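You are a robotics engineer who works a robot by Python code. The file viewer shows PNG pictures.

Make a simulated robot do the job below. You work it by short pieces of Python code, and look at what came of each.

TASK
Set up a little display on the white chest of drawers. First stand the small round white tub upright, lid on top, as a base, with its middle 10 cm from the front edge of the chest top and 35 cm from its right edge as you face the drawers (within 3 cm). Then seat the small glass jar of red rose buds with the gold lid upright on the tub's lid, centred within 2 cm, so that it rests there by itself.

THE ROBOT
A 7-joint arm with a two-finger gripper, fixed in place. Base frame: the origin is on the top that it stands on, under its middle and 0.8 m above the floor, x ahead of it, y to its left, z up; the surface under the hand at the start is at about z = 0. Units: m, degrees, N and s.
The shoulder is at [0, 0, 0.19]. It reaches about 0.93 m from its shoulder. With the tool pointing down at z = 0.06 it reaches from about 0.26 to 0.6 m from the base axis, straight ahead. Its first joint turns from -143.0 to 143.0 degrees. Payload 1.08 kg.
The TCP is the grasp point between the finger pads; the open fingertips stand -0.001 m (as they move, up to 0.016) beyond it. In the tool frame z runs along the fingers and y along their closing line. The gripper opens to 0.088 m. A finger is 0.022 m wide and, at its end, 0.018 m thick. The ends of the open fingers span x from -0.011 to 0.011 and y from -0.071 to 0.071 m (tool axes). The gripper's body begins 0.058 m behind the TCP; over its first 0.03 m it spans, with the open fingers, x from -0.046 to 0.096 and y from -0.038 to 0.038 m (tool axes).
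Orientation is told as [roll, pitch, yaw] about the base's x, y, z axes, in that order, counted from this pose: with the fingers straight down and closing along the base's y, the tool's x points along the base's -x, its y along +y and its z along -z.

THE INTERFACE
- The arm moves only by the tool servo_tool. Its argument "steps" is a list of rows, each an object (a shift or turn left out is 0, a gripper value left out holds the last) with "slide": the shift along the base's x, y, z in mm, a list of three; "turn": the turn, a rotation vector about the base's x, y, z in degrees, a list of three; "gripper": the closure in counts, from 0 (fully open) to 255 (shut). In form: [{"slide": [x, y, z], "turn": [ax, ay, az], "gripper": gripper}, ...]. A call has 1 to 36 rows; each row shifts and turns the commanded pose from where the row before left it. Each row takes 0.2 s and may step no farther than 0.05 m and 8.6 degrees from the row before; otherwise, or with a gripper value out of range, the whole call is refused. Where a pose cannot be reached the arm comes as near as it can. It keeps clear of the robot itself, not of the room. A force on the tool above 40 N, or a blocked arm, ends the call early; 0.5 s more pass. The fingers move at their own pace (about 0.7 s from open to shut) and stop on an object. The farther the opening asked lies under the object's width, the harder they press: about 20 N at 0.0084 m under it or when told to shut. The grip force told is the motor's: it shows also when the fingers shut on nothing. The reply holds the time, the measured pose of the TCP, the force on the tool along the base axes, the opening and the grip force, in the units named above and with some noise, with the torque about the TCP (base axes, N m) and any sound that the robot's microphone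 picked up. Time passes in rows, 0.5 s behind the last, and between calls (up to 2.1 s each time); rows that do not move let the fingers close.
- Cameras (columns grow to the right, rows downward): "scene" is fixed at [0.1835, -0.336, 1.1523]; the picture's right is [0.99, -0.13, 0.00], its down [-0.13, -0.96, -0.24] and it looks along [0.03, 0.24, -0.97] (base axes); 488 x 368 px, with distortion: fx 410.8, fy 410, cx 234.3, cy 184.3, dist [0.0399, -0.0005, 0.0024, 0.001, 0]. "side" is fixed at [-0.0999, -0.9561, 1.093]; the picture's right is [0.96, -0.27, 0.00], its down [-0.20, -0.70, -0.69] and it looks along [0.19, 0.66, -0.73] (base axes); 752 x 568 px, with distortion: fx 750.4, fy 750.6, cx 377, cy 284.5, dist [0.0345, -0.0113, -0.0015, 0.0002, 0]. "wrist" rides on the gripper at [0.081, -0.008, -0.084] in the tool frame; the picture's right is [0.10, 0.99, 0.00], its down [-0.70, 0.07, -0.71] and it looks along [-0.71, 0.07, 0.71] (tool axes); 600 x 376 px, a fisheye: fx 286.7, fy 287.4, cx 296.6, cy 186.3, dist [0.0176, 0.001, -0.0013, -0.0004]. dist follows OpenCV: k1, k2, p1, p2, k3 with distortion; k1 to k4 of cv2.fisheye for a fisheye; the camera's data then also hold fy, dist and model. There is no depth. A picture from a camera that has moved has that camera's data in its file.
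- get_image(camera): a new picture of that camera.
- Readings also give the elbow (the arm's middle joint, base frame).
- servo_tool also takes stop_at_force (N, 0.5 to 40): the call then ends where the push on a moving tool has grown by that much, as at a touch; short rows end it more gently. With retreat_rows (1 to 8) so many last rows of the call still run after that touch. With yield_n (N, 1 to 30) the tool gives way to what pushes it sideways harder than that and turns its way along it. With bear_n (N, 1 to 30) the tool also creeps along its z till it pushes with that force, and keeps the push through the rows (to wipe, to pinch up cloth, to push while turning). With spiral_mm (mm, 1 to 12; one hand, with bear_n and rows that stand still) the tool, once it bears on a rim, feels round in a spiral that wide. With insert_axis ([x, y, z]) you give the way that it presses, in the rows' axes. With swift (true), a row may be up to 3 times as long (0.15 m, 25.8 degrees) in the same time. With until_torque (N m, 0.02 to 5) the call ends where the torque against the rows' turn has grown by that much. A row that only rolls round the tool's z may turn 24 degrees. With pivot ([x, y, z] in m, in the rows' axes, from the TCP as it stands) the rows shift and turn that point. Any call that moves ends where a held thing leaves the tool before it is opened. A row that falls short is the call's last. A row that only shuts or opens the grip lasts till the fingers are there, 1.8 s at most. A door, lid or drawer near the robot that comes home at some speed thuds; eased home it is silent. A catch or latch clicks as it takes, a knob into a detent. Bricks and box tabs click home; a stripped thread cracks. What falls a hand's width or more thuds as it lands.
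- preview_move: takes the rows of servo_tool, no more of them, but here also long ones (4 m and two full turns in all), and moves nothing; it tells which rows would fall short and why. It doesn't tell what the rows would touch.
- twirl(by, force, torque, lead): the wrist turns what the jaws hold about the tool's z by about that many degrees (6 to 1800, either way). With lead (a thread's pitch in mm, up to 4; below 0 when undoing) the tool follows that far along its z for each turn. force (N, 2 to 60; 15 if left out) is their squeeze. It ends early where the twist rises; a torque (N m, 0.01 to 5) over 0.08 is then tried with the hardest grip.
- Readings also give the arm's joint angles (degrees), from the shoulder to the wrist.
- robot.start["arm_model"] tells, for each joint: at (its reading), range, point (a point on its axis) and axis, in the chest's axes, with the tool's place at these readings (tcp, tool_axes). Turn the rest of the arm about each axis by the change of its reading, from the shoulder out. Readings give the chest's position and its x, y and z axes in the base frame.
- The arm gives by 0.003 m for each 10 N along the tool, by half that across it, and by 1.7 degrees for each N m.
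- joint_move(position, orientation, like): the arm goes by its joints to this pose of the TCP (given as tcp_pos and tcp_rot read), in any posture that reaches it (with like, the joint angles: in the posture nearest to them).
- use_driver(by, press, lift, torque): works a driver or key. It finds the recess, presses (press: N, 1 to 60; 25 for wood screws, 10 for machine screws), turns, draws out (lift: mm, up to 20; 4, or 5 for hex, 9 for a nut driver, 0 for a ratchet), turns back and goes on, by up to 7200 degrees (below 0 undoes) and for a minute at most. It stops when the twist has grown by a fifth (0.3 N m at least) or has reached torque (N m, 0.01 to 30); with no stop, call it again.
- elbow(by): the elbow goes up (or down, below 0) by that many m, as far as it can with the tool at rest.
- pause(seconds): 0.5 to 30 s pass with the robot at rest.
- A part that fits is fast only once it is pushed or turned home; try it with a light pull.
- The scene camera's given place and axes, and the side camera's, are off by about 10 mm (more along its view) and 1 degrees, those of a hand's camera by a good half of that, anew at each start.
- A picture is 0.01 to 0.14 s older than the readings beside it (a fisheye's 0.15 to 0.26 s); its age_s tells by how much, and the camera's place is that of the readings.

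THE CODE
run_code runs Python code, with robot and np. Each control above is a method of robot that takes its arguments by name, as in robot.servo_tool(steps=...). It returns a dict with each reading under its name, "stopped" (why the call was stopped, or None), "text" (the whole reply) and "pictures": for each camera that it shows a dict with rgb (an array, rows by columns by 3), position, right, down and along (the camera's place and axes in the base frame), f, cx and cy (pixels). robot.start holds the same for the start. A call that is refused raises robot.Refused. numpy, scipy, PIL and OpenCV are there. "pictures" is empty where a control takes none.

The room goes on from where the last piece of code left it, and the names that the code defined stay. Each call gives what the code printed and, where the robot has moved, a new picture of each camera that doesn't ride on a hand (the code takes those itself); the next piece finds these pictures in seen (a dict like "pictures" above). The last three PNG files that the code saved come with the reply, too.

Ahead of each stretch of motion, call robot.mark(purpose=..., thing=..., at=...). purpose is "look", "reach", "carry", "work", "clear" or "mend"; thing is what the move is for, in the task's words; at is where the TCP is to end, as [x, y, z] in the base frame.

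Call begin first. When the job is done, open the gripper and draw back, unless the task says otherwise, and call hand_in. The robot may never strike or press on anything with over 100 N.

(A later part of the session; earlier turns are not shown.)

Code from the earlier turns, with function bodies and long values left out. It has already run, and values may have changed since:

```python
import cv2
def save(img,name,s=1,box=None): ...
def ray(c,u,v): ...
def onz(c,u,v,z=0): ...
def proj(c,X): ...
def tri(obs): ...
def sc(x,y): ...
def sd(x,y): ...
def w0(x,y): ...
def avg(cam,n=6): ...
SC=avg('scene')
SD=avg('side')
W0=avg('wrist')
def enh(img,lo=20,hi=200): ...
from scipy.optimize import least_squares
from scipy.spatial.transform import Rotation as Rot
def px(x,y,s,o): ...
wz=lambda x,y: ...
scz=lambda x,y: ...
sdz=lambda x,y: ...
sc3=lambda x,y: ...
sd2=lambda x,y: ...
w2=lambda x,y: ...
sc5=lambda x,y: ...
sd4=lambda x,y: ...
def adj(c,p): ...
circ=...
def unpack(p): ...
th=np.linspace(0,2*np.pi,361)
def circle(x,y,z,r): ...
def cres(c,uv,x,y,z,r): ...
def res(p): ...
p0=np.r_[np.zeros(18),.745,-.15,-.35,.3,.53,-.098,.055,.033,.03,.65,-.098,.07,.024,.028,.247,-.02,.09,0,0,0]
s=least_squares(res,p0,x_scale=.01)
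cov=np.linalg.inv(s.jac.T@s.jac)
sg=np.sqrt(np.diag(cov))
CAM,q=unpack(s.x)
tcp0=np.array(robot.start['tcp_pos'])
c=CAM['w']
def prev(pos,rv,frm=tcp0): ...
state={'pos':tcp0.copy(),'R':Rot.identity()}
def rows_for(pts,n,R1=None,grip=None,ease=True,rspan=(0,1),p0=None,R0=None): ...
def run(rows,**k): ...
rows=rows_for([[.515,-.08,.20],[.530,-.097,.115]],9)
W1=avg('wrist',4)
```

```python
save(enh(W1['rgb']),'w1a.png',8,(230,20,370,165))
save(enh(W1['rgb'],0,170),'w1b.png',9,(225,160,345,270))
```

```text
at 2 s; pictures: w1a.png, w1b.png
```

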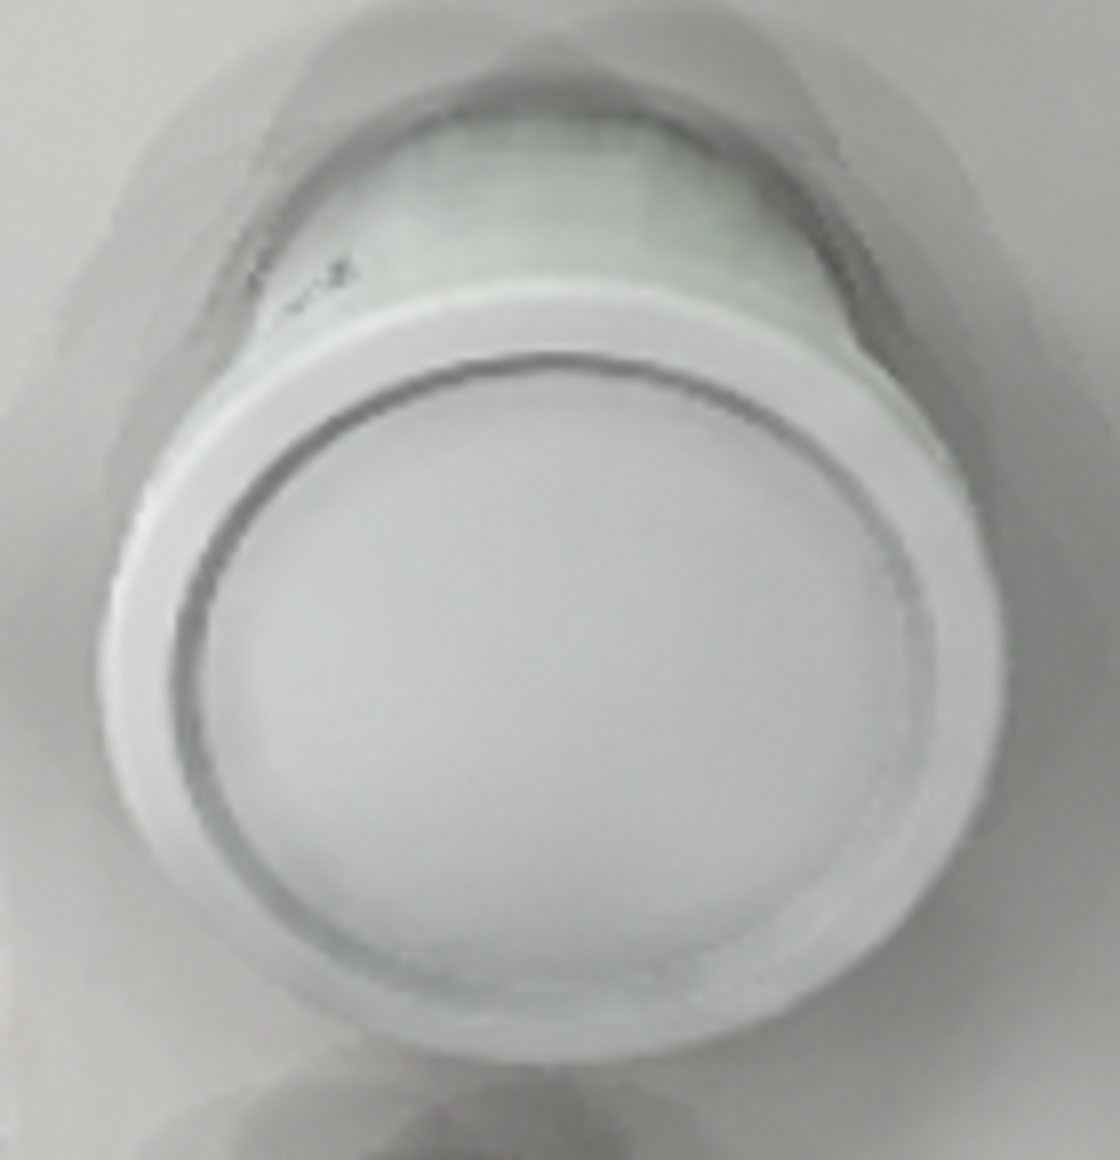

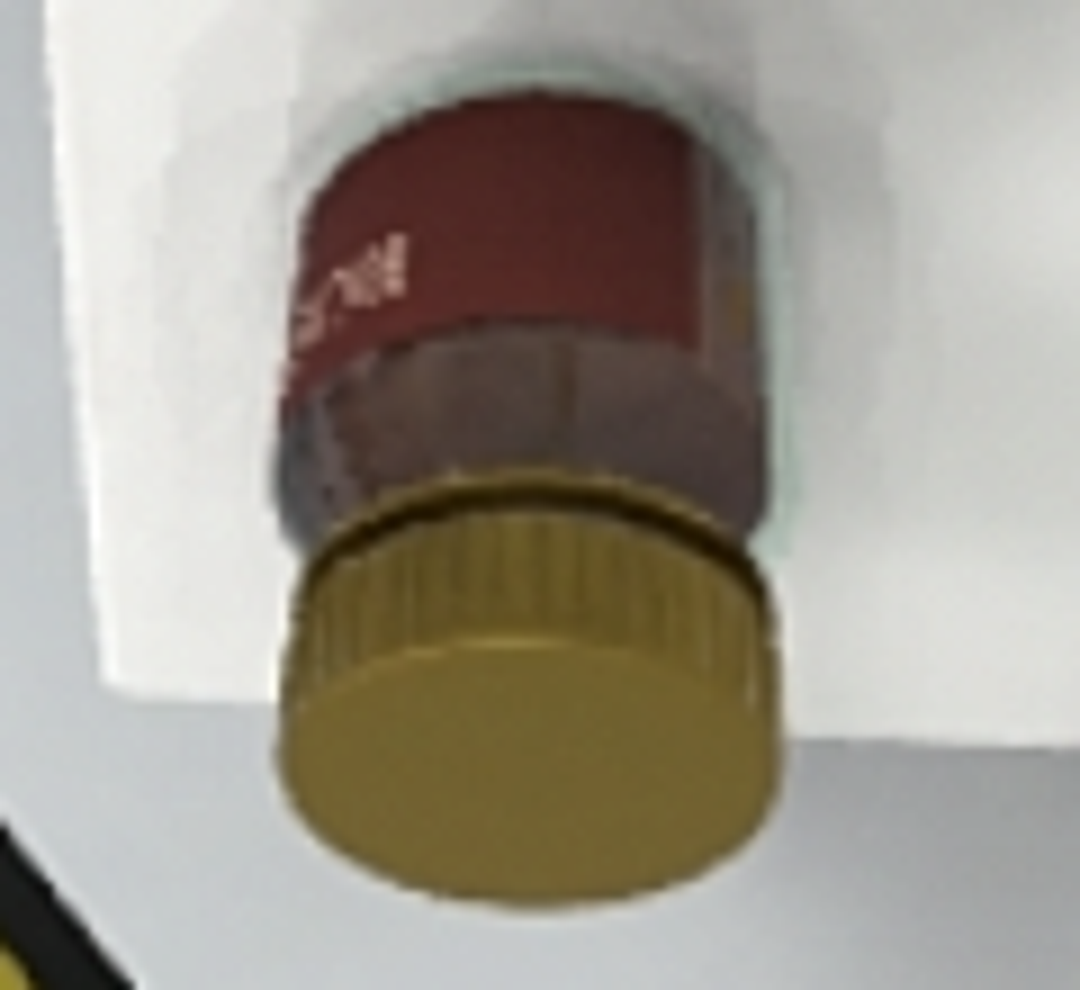

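```python
W1=avg('wrist',12)
print(W0['position'],W1['position'],W1['right'],W0['right'],W1['along'],W0['along'])
wa=lambda x,y:px(x,y,8,(230,20)); wb=lambda x,y:px(x,y,9,(225,160))
circ['tublid']['w1']=[wa(*p) for p in [(103,680),(150,510),(300,360),(560,287),(800,350),(950,500),(1005,670),(950,870),(790,1010),(550,1063),(330,1015),(170,875)]]
circ['tubbot']['w1']=[wa(*p) for p in [(290,240),(410,140),(550,112),(700,150),(800,235)]]
circ['jarlid']['w1']=[wb(*p) for p in [(278,750),(350,675),(520,640),(690,675),(782,760),(700,870),(530,910),(360,870)]]
circ['jarbot']['w1']=[wb(*p) for p in [(350,135),(540,68),(720,125)]]
TOOL=np.array([0.081,-0.008,-0.084])
def toolR(c):
    # tool axes from the given camera axes
    A0=np.stack([W0['right'],W0['down'],W0['along']],1); T0=np.diag([-1.,1,-1])
    A=np.stack([c['right'],c['down'],c['along']],1)
    return A@np.linalg.inv(A0)@T0
def adjw(c,p):
    Rr=toolR(c)@np.diag([-1.,1,-1])
    return adj(c,np.r_[Rr@p[:3],Rr@p[3:6]])
def unpack(p):
    cams={'sc':adj(SC,p[0:6]),'sd':adj(SD,p[6:12]),'w':adjw(W0,p[12:18]),'w1':adjw(W1,p[12:18])}
    return cams,p[18:]
tcpW0=W0['position']-toolR(W0)@TOOL; tcpW1=W1['position']-toolR(W1)@TOOL
print(tcpW0,tcpW1)
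res0=res
def res2(p):
    r=list(res0(p)); cams,q=unpack(p); xr,yf,xl,yb=q[:4]
    r+=list((proj(cams['w1'],np.array([xr,yf,0]))[0]-wb(105,695))/.6)
    r+=list((proj(cams['w1'],np.array([xr,yb,0]))[0]-w2(1035,485))/1.)
    for k,uv,ax,val in [('w1',wb(47,10),1,yf),('w1',w2(450,10),1,yf),('w1',wb(1070,748),0,xr)]:
        X=onz(cams[k],*uv); r.append((X[ax]-val)/np.linalg.norm(X-cams[k]['position'])*cams[k]['f']/.8)
    c=cams['w']
    def pl(uv):
        d=ray(c,*w2(*uv)); t=(tcpW0[0]-.011-c['position'][0])/d[0]; return c['position']+t*d-tcpW0
    for a,b in [((497,570),(722,577)),((226,343),(955,395)),((362,650),(838,654))]:
        A,B=pl(a),pl(b); r+=[(A[1]+B[1])/.001,(A[2]-B[2])/.001]
    return np.array(r)
s=least_squares(res2,s.x,x_scale=.01)
cov=np.linalg.inv(s.jac.T@s.jac);sg=np.sqrt(np.diag(cov))
print(s.cost,len(s.fun));print(s.x[:18].reshape(3,6))
print('chest',s.x[18:22],sg[18:22]);print('tub',s.x[22:27],sg[22:27]);print('jar',s.x[27:32],sg[27:32]);print('mug',s.x[32:35])
CAM,q=unpack(s.x); PB=s.x.copy()
c=CAM['w']
for n,uv in [('Lroot',(497,570)),('Lmid',(400,435)),('Ltip',(303,305)),('Ltipouter',(228,343)),('Rroot',(722,577)),('Rmid',(810,455)),('Rtip',(888,348)),('Rtipouter',(955,395))]:
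    d=ray(c,*w2(*uv)); t=(tcpW0[0]-.011-c['position'][0])/d[0]; print(n,c['position']+t*d-tcpW0)
print('recess r',[np.hypot(*(onz(CAM['w1'],*wa(*p),PB[24])[:2]-PB[22:24])) for p in [(170,690),(550,352),(935,680),(205,690)]])
print('jar side',[onz(CAM['w1'],*wb(*p),.035) for p in [(275,460),(795,470)]])
```

```text
[ 0.4036 -0.027   0.3463] [ 0.4472 -0.1065  0.1987] [-0.1048  0.9945 -0.0013] [-0.1016  0.9948  0.0015] [ 0.7042  0.0733 -0.7062] [ 0.7045  0.073  -0.706 ]
[ 0.4846 -0.019   0.2623] [ 0.5282 -0.0985  0.1147]
38.026318009303125 160
[[ 0.0027 -0.0013  0.0039 -0.0027 -0.0049  0.0037]
 [ 0.0002 -0.0069  0.0103  0.0045  0.006   0.0066]
 [ 0.0002 -0.0011  0.0057 -0.0025  0.0037 -0.0058]]
chest [ 0.7462 -0.1539 -0.355   0.2976] [0.004  0.0007 0.0044 0.0017]
tub [ 0.5292 -0.0986  0.0584  0.0324  0.0292] [0.0036 0.0006 0.0009 0.0002 0.0004]
jar [ 0.6492 -0.099   0.0729  0.023   0.0248] [0.0037 0.0007 0.0008 0.0002 0.0007]
mug [ 0.2448 -0.0221  0.0918]
Lroot [-0.011  -0.0151  0.057 ]
Lmid [-0.011  -0.0327  0.0358]
Ltip [-0.011  -0.061   0.0056]
Ltipouter [-0.011  -0.073   0.0179]
Rroot [-0.011   0.0152  0.0569]
Rmid [-0.011   0.0338  0.035 ]
Rtip [-0.011   0.0616  0.0053]
Rtipouter [-0.011   0.074   0.0183]
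recess r [np.float64(0.02783457990069326), np.float64(0.02787063740570138), np.float64(0.027544863561308072), np.float64(0.025284858218222645)]
jar side [array([ 0.6504, -0.1263,  0.035 ]), array([ 0.6463, -0.0733,  0.035 ])]
at 2 s; pictures: none, as the robot has not moved
```

```python
robot.mark(purpose='reach',thing='small round white tub',at=[.5305,-.0975,.048])
rows=rows_for([[.5305,-.0975,.048]],5)+[{'slide':[0,0,0]},{'gripper':255},{'slide':[0,0,0]}]
r=run(rows)
W2=avg('wrist',3); save(enh(W2['rgb']),'w2.png',2)
S=avg('side',3); save(enh(S['rgb'],0,200),'sd.png',8,(510,210,660,330))
```

```text
time: 4.7
tcp_pos: [0.5284, -0.0974, 0.0473]
tcp_rot: [0.1, 0.2, 0.0]
wrist_force: [0.2, -0.8, -0.1]
mean force: [0.22, -0.16, 0.29]
torque: [0.0, 0.01, 0.0]
finger_gap: 0.0668
finger_force: 15.3
joint angles: [6.2, 25.1, 3.3, 11.8, -2.0, 19.2, -11.4]
elbow: [0.3876, -0.0712, 0.3757]
joints allow a turn about the tool's z of: [190.0, -170.0]
chest position: [0.0009, -0.0004, 0.2749]
chest axes: [[1.0, 0.0, 0.0], [0.0, 1.0, 0.0], [0.0, 0.0, 1.0]]
cmd [ 0.5305 -0.0975  0.048 ] [0. 0. 0.]
at 5 s; pictures: scene, side, w2.png, sd.png
```

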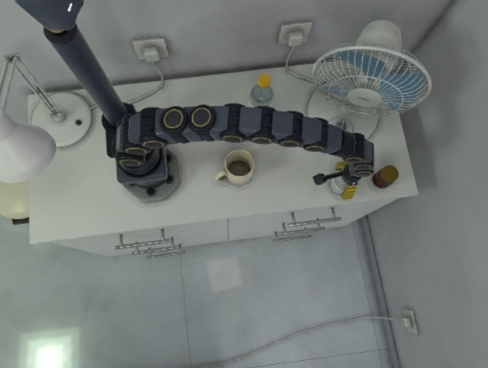

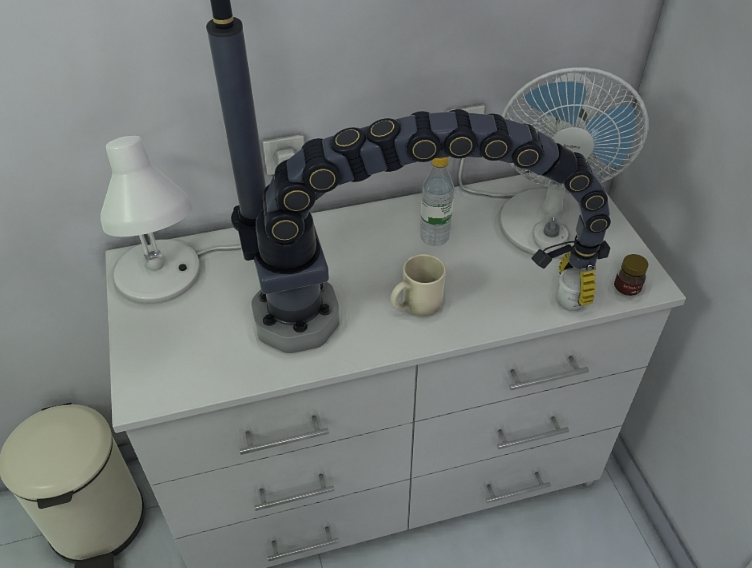

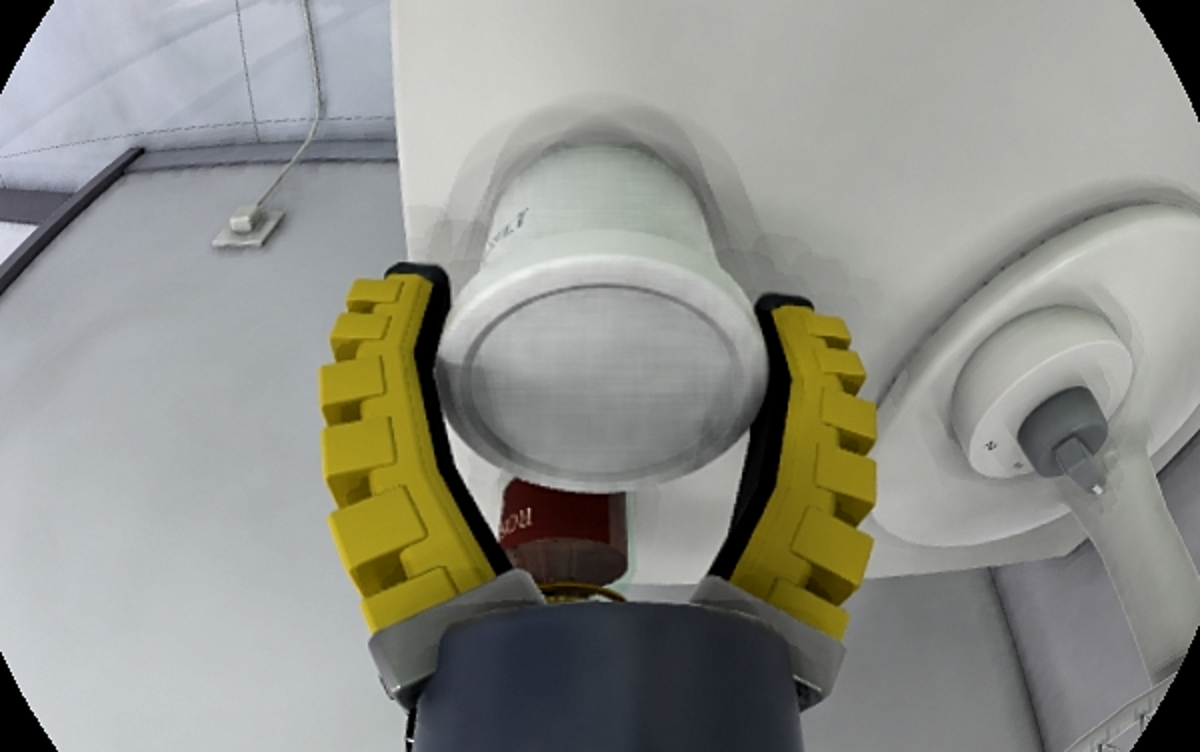

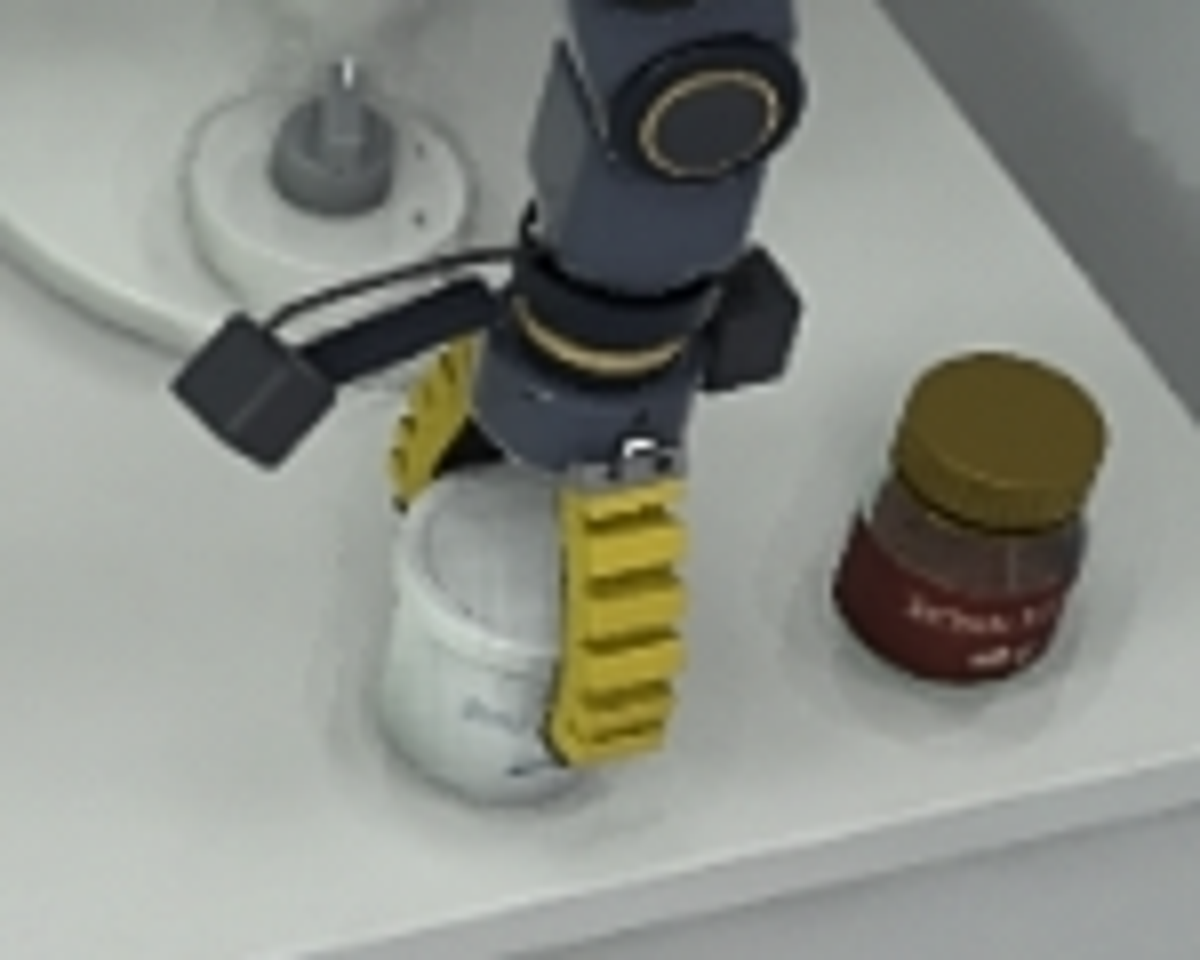

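```python
p=state['pos'].copy(); sh=np.array([PB[18]-.35-PB[22],PB[19]+.10-PB[23],0]); print(sh)
g=p+sh; GOALCMD=g.copy()
pts=[p+[0,0,.012]+sh*.01,p+sh*.18+[0,0,.036],p+sh*.5+[0,0,.042],p+sh*.85+[0,0,.033],g+[0,0,.008]]
rows=rows_for(pts,12)+[{'slide':[0,0,0]}]*2
print(robot.preview_move(steps=rows)['text'])
robot.mark(purpose='carry',thing='small round white tub',at=[float(a) for a in g])
r=run(rows)
W3=avg('wrist',3); save(enh(W3['rgb']),'w3.png',2)
S=avg('side',3); save(enh(S['rgb'],0,200),'sd.png',6,(390,210,590,360))
```

```text
[-0.133   0.0446  0.    ]
every row is in reach
time: 7.6
tcp_pos: [0.3954, -0.0533, 0.0549]
tcp_rot: [0.1, 0.2, 0.0]
wrist_force: [0.1, 0.1, -1.5]
mean force: [-0.06, -0.06, -1.66]
torque: [-0.02, 0.0, 0.0]
finger_gap: 0.0668
finger_force: 16.1
joint angles: [6.9, 17.3, 1.2, 26.1, -3.7, 8.0, -5.4]
elbow: [0.331, -0.0471, 0.4401]
joints allow a turn about the tool's z of: [210.0, -190.0]
chest position: [0.0009, -0.0004, 0.2749]
chest axes: [[1.0, 0.0, 0.0], [0.0, 1.0, 0.0], [0.0, 0.0, 1.0]]
cmd [ 0.3975 -0.0528  0.056 ] [0. 0. 0.]
at 8 s; pictures: scene, side, w3.png, sd.png
```

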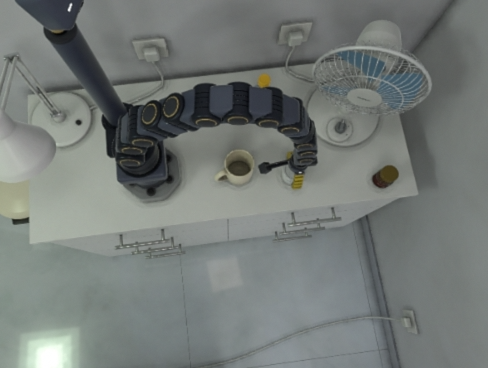

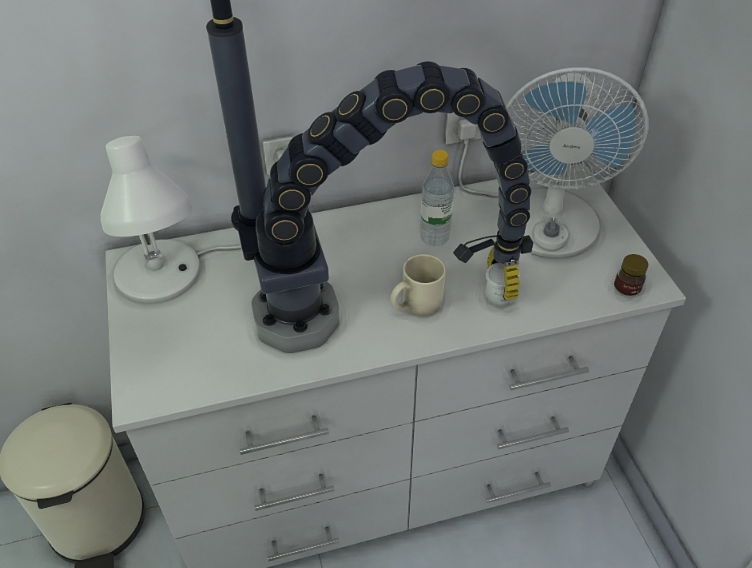

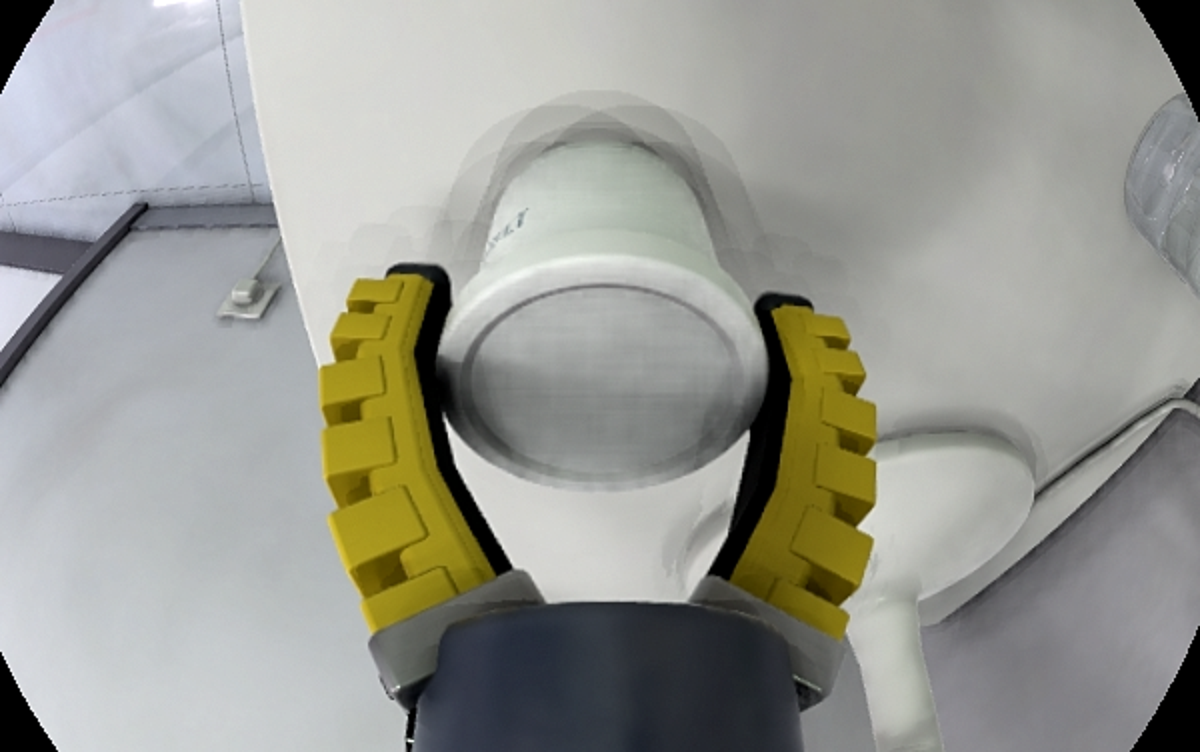

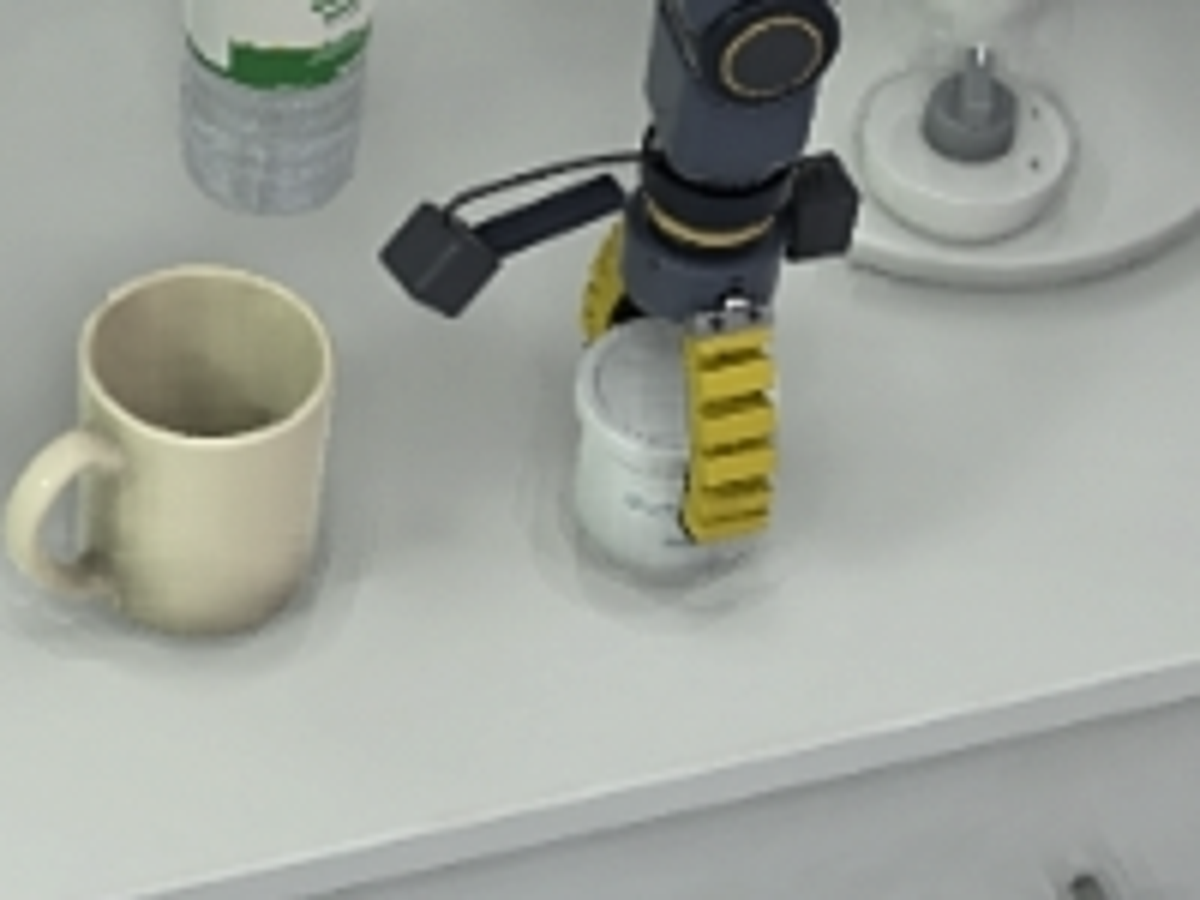

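```python
print('front edge',[onz(adjw(W3,PB[12:18]),*w2(*p)) for p in [(243,10),(272,200),(312,350)]])
rows=[{'slide':[0,0,-d]} for d in (2.5,2.5,1.5,1,1,.75,.75)]
r=run(rows,stop_at_force=2.5)
```

```text
front edge [array([ 0.3347, -0.1527,  0.    ]), array([ 0.3934, -0.154 ,  0.    ]), array([ 0.4559, -0.1541,  0.    ])]
time: 9.7
tcp_pos: [0.3954, -0.0528, 0.0474]
tcp_rot: [0.2, 0.2, 0.0]
wrist_force: [0.3, -0.7, -0.3]
torque: [0.08, 0.03, 0.0]
finger_gap: 0.0668
finger_force: 15.8
joint angles: [6.7, 17.8, 1.2, 25.9, -3.6, 7.7, -5.4]
elbow: [0.3303, -0.0456, 0.4351]
joints allow a turn about the tool's z of: [210.0, -190.0]
chest position: [0.0009, -0.0004, 0.2749]
chest axes: [[1.0, 0.0, 0.0], [0.0, 1.0, 0.0], [0.0, 0.0, 1.0]]
stopped in row 7: the force on the tool changed by as much as was asked; the commanded pose now lies on the row's line, as far along as the tool got
cmd [ 0.3954 -0.0528  0.0474] [0.2 0.2 0. ]
at 10 s; pictures: scene, side
```

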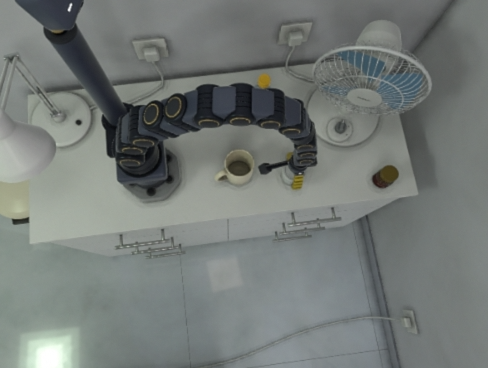

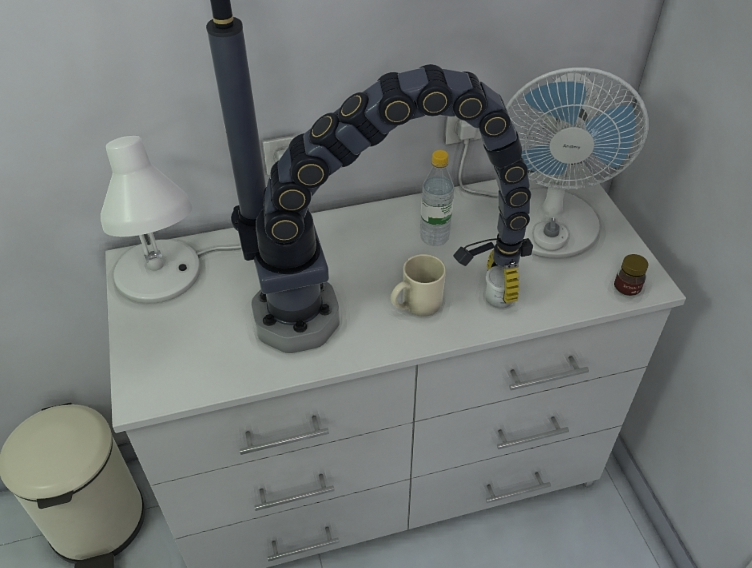

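```python
c=adjw(W2,PB[12:18]); t2=W2['position']-toolR(W2)@TOOL
for n,uv in [('root',(512,570)),('j1',(453,470)),('j2',(436,365)),('tip',(447,280)),('end',(430,265)),('Rroot',(712,570)),('Rj1',(745,480)),('Rj2',(767,365)),('Rtip',(757,305))]:
    d=ray(c,*w2(*uv)); t=(t2[0]-.011-c['position'][0])/d[0]; print(n,c['position']+t*d-t2)
c=CAM['w1']
def side_pt(uv,r):
    d=ray(c,*wb(*uv)); o=c['position'][:2]-PB[27:29]; A=d[:2]@d[:2];B=2*o@d[:2];C=o@o-r*r
    t=(-B-np.sqrt(B*B-4*A*C))/2/A; return c['position']+t*d
print('lid bottom',side_pt((525,505),.023),'lid top',side_pt((520,640),.023),'label top',side_pt((530,318),.0265),'label bot',side_pt((540,92),.0265),'neck',side_pt((525,468),.022))
cur=np.array(r['tcp_pos'])
for a in (15,18,20,22,25):
    for z in (.05,.09,.12,.14):
        print(a,z,prev([.651,-.098,z],[0,-a,0],cur)[:110])
```

```text
root [-0.011  -0.0131  0.0568]
j1 [-0.011  -0.0232  0.0415]
j2 [-0.011  -0.0299  0.0199]
tip [-0.011  -0.0327 -0.0048]
end [-0.011  -0.0375 -0.0099]
Rroot [-0.011   0.0139  0.0558]
Rj1 [-0.011   0.0212  0.0403]
Rj2 [-0.011   0.0306  0.0138]
Rtip [-0.011   0.0326 -0.0048]
lid bottom [ 0.6264 -0.1013  0.0582] lid top [ 0.6264 -0.1012  0.0731] label top [ 0.6229 -0.1018  0.0385] label bot [ 0.6229 -0.1019  0.0068] neck [ 0.6274 -0.1015  0.053 ]
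15 0.05 every row is in reach
15 0.09 every row is in reach
15 0.12 every row is in reach
15 0.14 every row is in reach
18 0.05 every row is in reach
18 0.09 every row is in reach
18 0.12 every row is in reach
18 0.14 every row is in reach
20 0.05 every row is in reach
20 0.09 every row is in reach
20 0.12 every row is in reach
20 0.14 every row is in reach
22 0.05 every row is in reach
22 0.09 every row is in reach
22 0.12 every row is in reach
22 0.14 every row is in reach
25 0.05 every row is in reach
25 0.09 every row is in reach
25 0.12 every row is in reach
25 0.14 every row is in reach
at 10 s; pictures: scene, side
```

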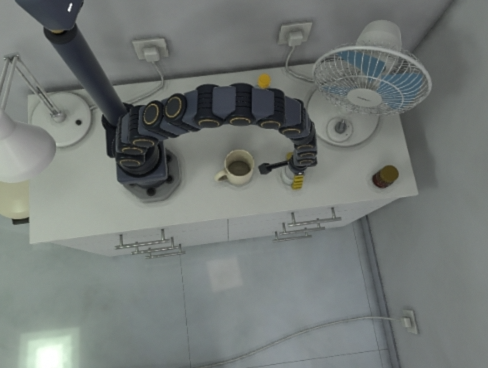

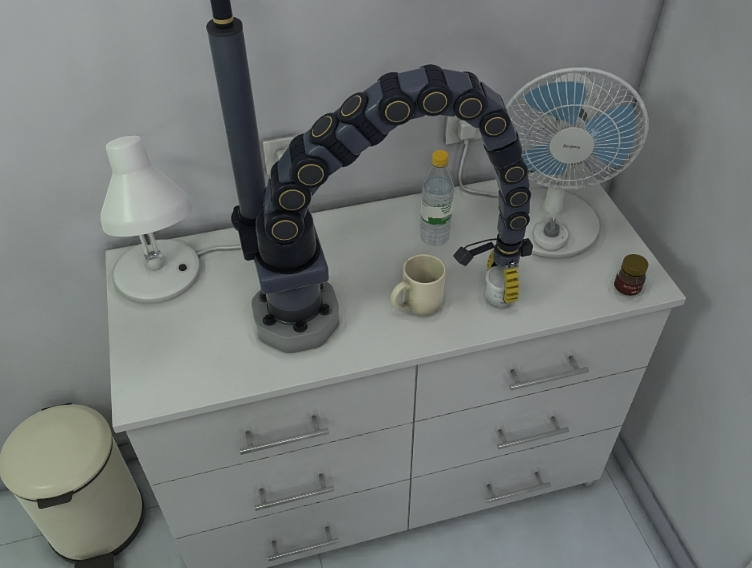

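```python
state['pos']=np.array([.3975,-.0528,.048]); state['R']=Rot.identity()
robot.mark(purpose='clear',thing='small round white tub',at=[.4025,-.054,.095])
rows=[{'gripper':0}]+rows_for([[.398,-.0528,.07],[.4025,-.054,.095]],4)
r=run(rows)
W4=avg('wrist',3); save(enh(W4['rgb']),'w4.png',2)
RJ=Rot.from_euler('y',-20,degrees=True)
ax=RJ.apply([0,0,-1.]); print(ax)
JG=np.array([.6495,-.098,.047])
pre=JG-ax*.06
rows=rows_for([[.47,-.067,.122],[.56,-.088,.128],pre],11,R1=RJ)
pv=robot.preview_move(steps=rows)['text'];print(pv)
if pv.startswith('every') and r['finger_gap']>.08:
    robot.mark(purpose='reach',thing='small glass jar of red rose buds',at=[float(a) for a in JG])
    r=run(rows)
    W5=avg('wrist',4); save(enh(W5['rgb']),'w5.png',2)
```

```text
time: 11.4
tcp_pos: [0.4012, -0.0547, 0.095]
tcp_rot: [0.1, 0.1, 0.0]
wrist_force: [0.7, -0.6, 0.4]
torque: [0.02, 0.03, -0.02]
finger_gap: 0.088
finger_force: 0.0
joint angles: [6.7, 15.5, 1.4, 25.7, -3.7, 10.3, -5.6]
elbow: [0.319, -0.0467, 0.4717]
joints allow a turn about the tool's z of: [200.0, -190.0]
chest position: [0.0009, -0.0004, 0.2749]
chest axes: [[1.0, 0.0, 0.0], [0.0, 1.0, 0.0], [0.0, 0.0, 1.0]]
cmd [ 0.4025 -0.054   0.095 ] [0. 0. 0.]
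[ 0.342   0.     -0.9397]
every row is in reach
time: 14.0
tcp_pos: [0.6271, -0.0977, 0.1024]
tcp_rot: [0.0, -20.0, 0.2]
wrist_force: [-0.3, -0.6, -0.4]
torque: [-0.03, -0.02, 0.01]
finger_gap: 0.088
finger_force: 0.1
joint angles: [2.7, 25.6, 5.4, 8.6, 2.9, 16.4, -15.3]
elbow: [0.3931, -0.0632, 0.3867]
joints allow a turn about the tool's z of: [190.0, -170.0]
chest position: [0.0009, -0.0004, 0.2749]
chest axes: [[1.0, 0.0, 0.0], [0.0, 1.0, 0.0], [0.0, 0.0, 1.0]]
cmd [ 0.629  -0.098   0.1034] [  0.    -19.998   0.   ]
at 14 s; pictures: scene, side, w4.png, w5.png
```

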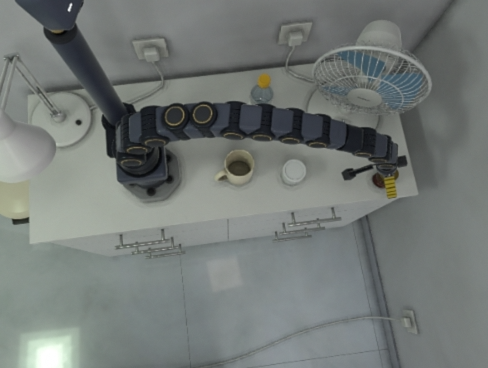

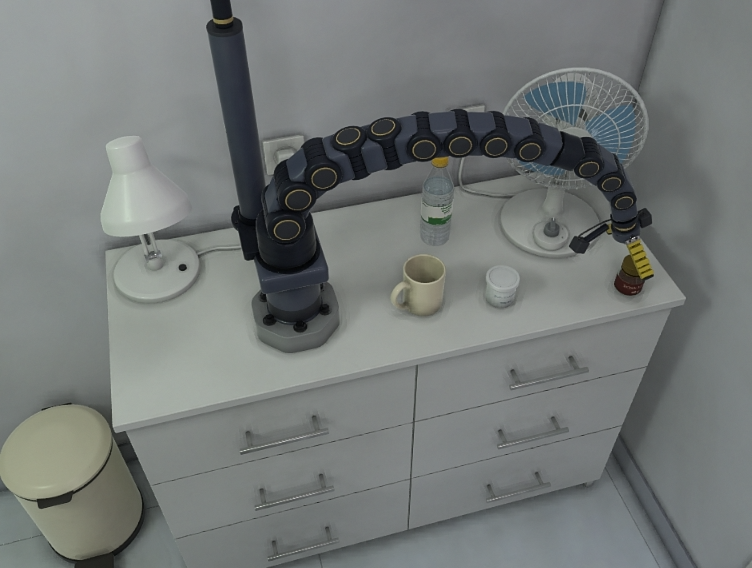

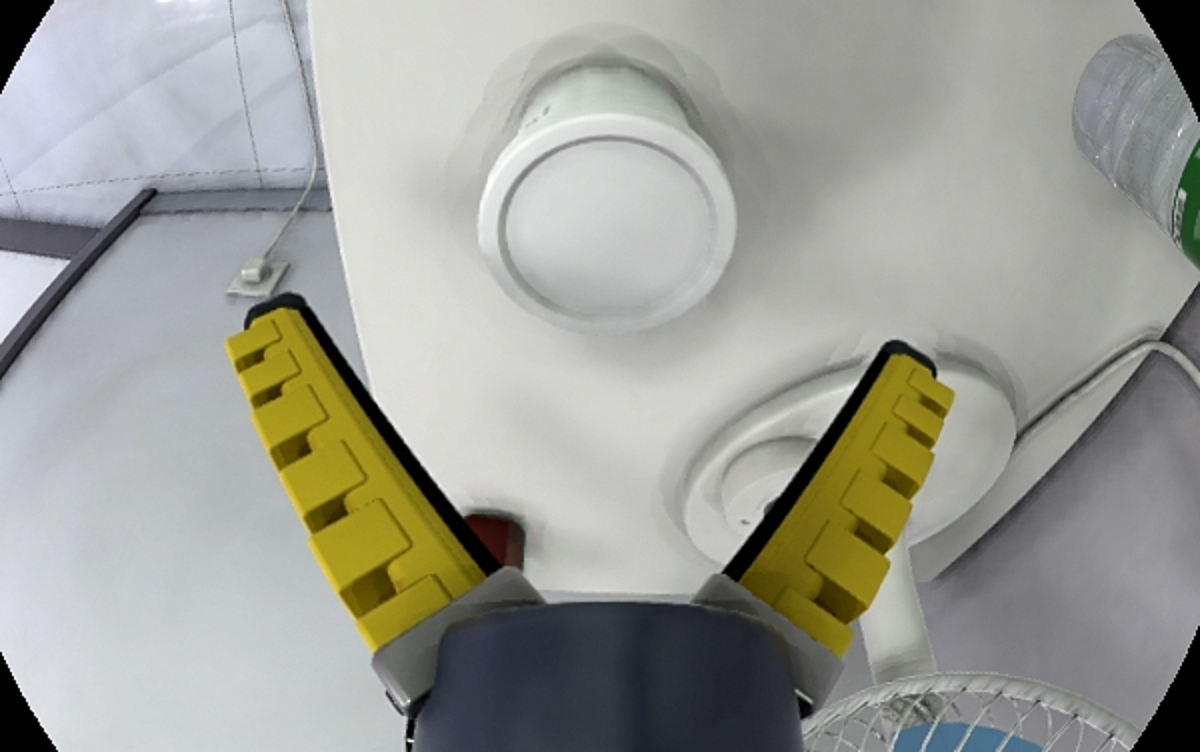

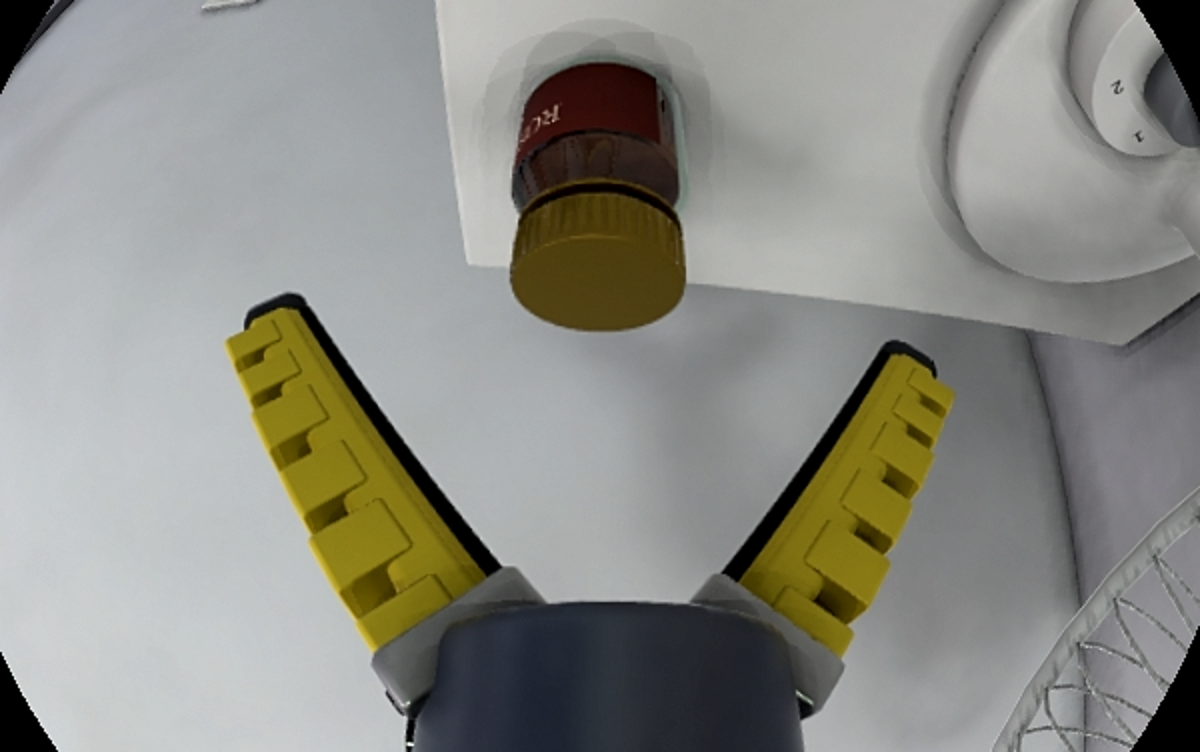

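```python
def fitc(c,uvs,z0,r0):
    f=lambda p:[cres(c,uv,p[0],p[1],p[2],r0) for uv in uvs]
    X=np.mean([onz(c,*uv,z0) for uv in uvs],0)
    s=least_squares(f,[X[0],X[1],z0],x_scale=.01)
    f2=lambda p:[cres(c,uv,p[0],p[1],z0,p[2]) for uv in uvs]
    s2=least_squares(f2,[X[0],X[1],r0],x_scale=.01)
    return s.x,s2.x,np.abs(s.fun).max()
c4=adjw(W4,PB[12:18]);c5=adjw(W5,PB[12:18])
print('tub',fitc(c4,[w2(*p) for p in [(478,225),(510,155),(605,117),(700,150),(737,215),(705,292),(610,333),(520,305)]],.0584,.0324))
print('front',[onz(c4,*w2(*p)) for p in [(308,10),(330,200),(365,370)]])
print('jar',fitc(c5,[w2(*p) for p in [(510,275),(540,247),(598,235),(660,247),(686,275),(660,316),(598,331),(535,314)]],.0729,.023))
print('corner',onz(c5,*w2(467,264)),onz(c5,*w2(1123,346)),onz(c5,*w2(900,306)))
print(W5['position']-toolR(W5)@TOOL, W4['position']-toolR(W4)@TOOL)
def draw(c,circles,name,s=4,box=None,lo=0,hi=200):
    im=enh(c['rgb'],lo,hi); im=cv2.resize(im,None,fx=s,fy=s,interpolation=cv2.INTER_CUBIC)
    for cc in circles:
        for u,v in proj(c,circle(*cc)[::6]): cv2.circle(im,(int((u+.5)*s),int((v+.5)*s)),1,(0,255,0),-1)
    save(im,name,1,None if box is None else tuple(b*s for b in box))
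jx,jy=PB[27:29]
draw(c5,[(jx,jy,.0729,.023),(jx,jy,0,.0265),(jx,jy,.0385,.0265)],'w5.png',6,(210,10,380,180))
draw(c4,[(.3962,-.0539,.0584,.0324),(.3962,-.0539,0,.029)],'w4.png',6,(220,10,390,180))
```

```text
tub (array([ 0.3977, -0.054 ,  0.0591]), array([ 0.3981, -0.0539,  0.0326]), np.float64(1.542815998796176))
front [array([ 0.3508, -0.1539,  0.    ]), array([ 0.423 , -0.1549,  0.    ]), array([ 0.5131, -0.1555,  0.    ])]
jar (array([ 0.6463, -0.098 ,  0.0745]), array([ 0.6487, -0.0979,  0.0234]), np.float64(1.703424119327102))
corner [ 0.7448 -0.1542  0.    ] [0.7461 0.2946 0.    ] [0.7436 0.0745 0.    ]
[ 0.6261 -0.0989  0.1026] [ 0.4032 -0.0555  0.0945]
at 14 s; pictures: w5.png, w4.png
```

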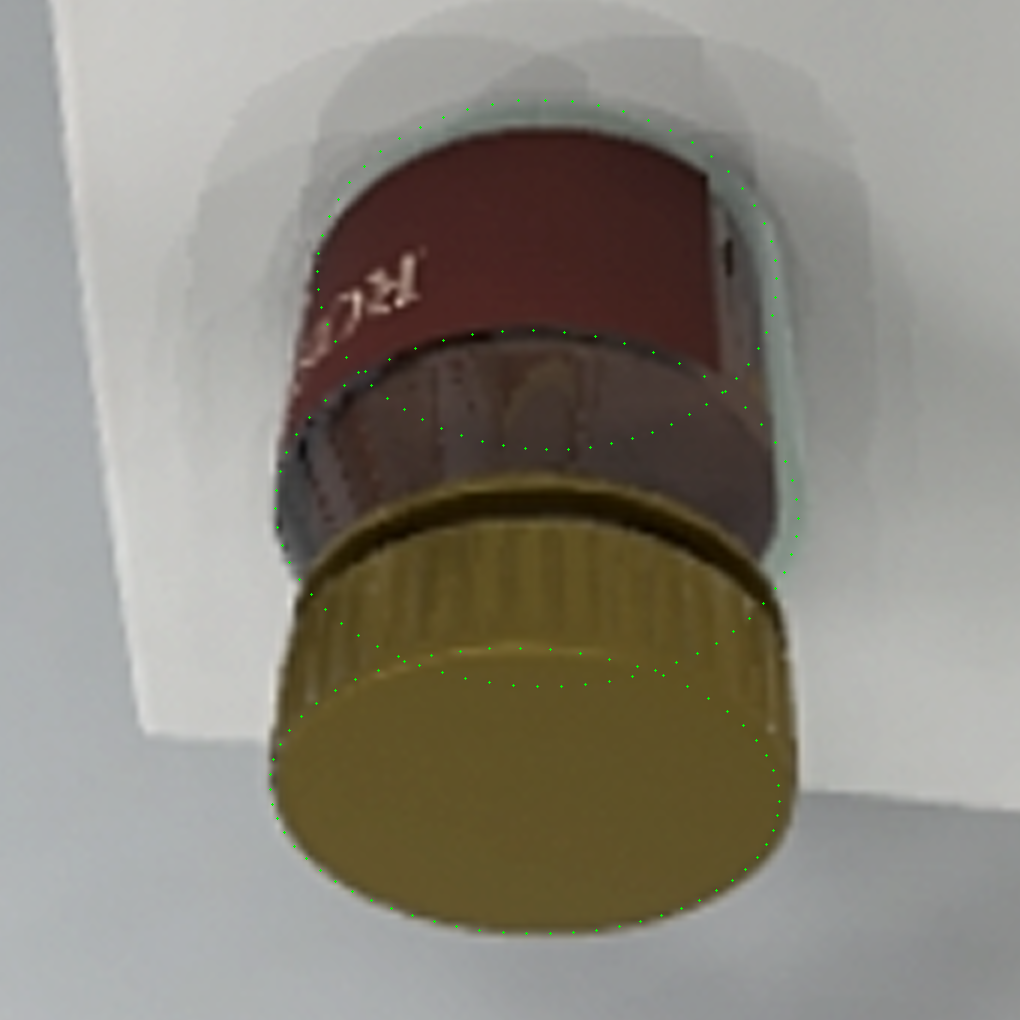

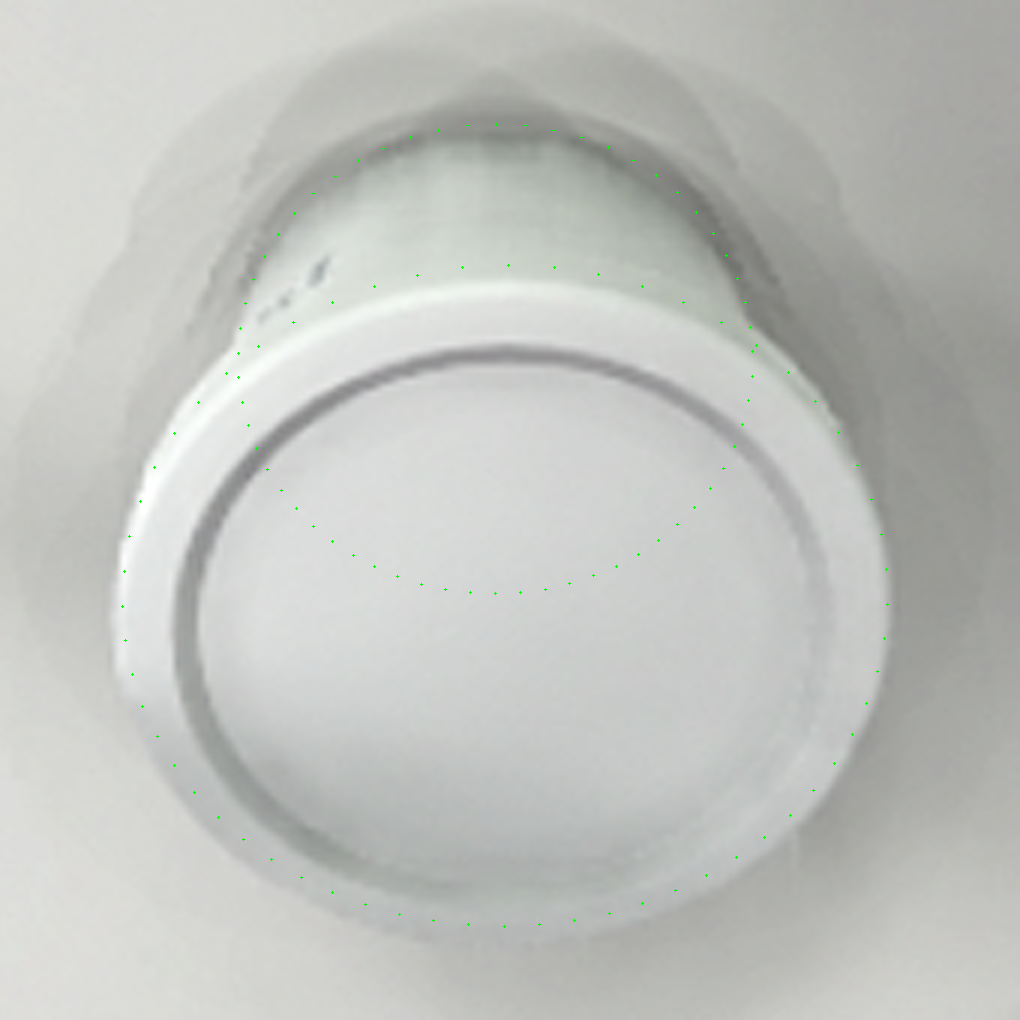

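```python
JG=np.array([.6495,-.0973,.046])
rows=rows_for([JG],5)+[{'slide':[0,0,0]},{'gripper':255},{'slide':[0,0,0]}]
print(robot.preview_move(steps=rows)['text'])
robot.mark(purpose='reach',thing='small glass jar of red rose buds',at=[float(a) for a in JG])
r=run(rows); rj=r
W6=avg('wrist',3); save(enh(W6['rgb'],0,200),'w6.png',2)
S6=avg('side',3); save(enh(S6['rgb'],0,200),'sd.png',8,(550,200,700,320))
```

```text
every row is in reach
time: 16.4
tcp_pos: [0.6498, -0.0966, 0.0435]
tcp_rot: [-0.1, -20.1, 0.2]
wrist_force: [0.2, 1.1, -0.7]
mean force: [0.18, -0.16, 0.01]
torque: [-0.03, 0.0, 0.03]
finger_gap: 0.0479
finger_force: 19.8
joint angles: [2.9, 30.8, 4.7, 3.6, 5.7, 17.9, -14.9]
elbow: [0.4081, -0.0606, 0.3156]
joints allow a turn about the tool's z of: [190.0, -170.0]
chest position: [0.0009, -0.0004, 0.2749]
chest axes: [[1.0, 0.0, 0.0], [0.0, 1.0, 0.0], [0.0, 0.0, 1.0]]
cmd [ 0.6495 -0.0973  0.046 ] [  0.    -19.998   0.   ]
at 16 s; pictures: scene, side, w6.png, sd.png
```

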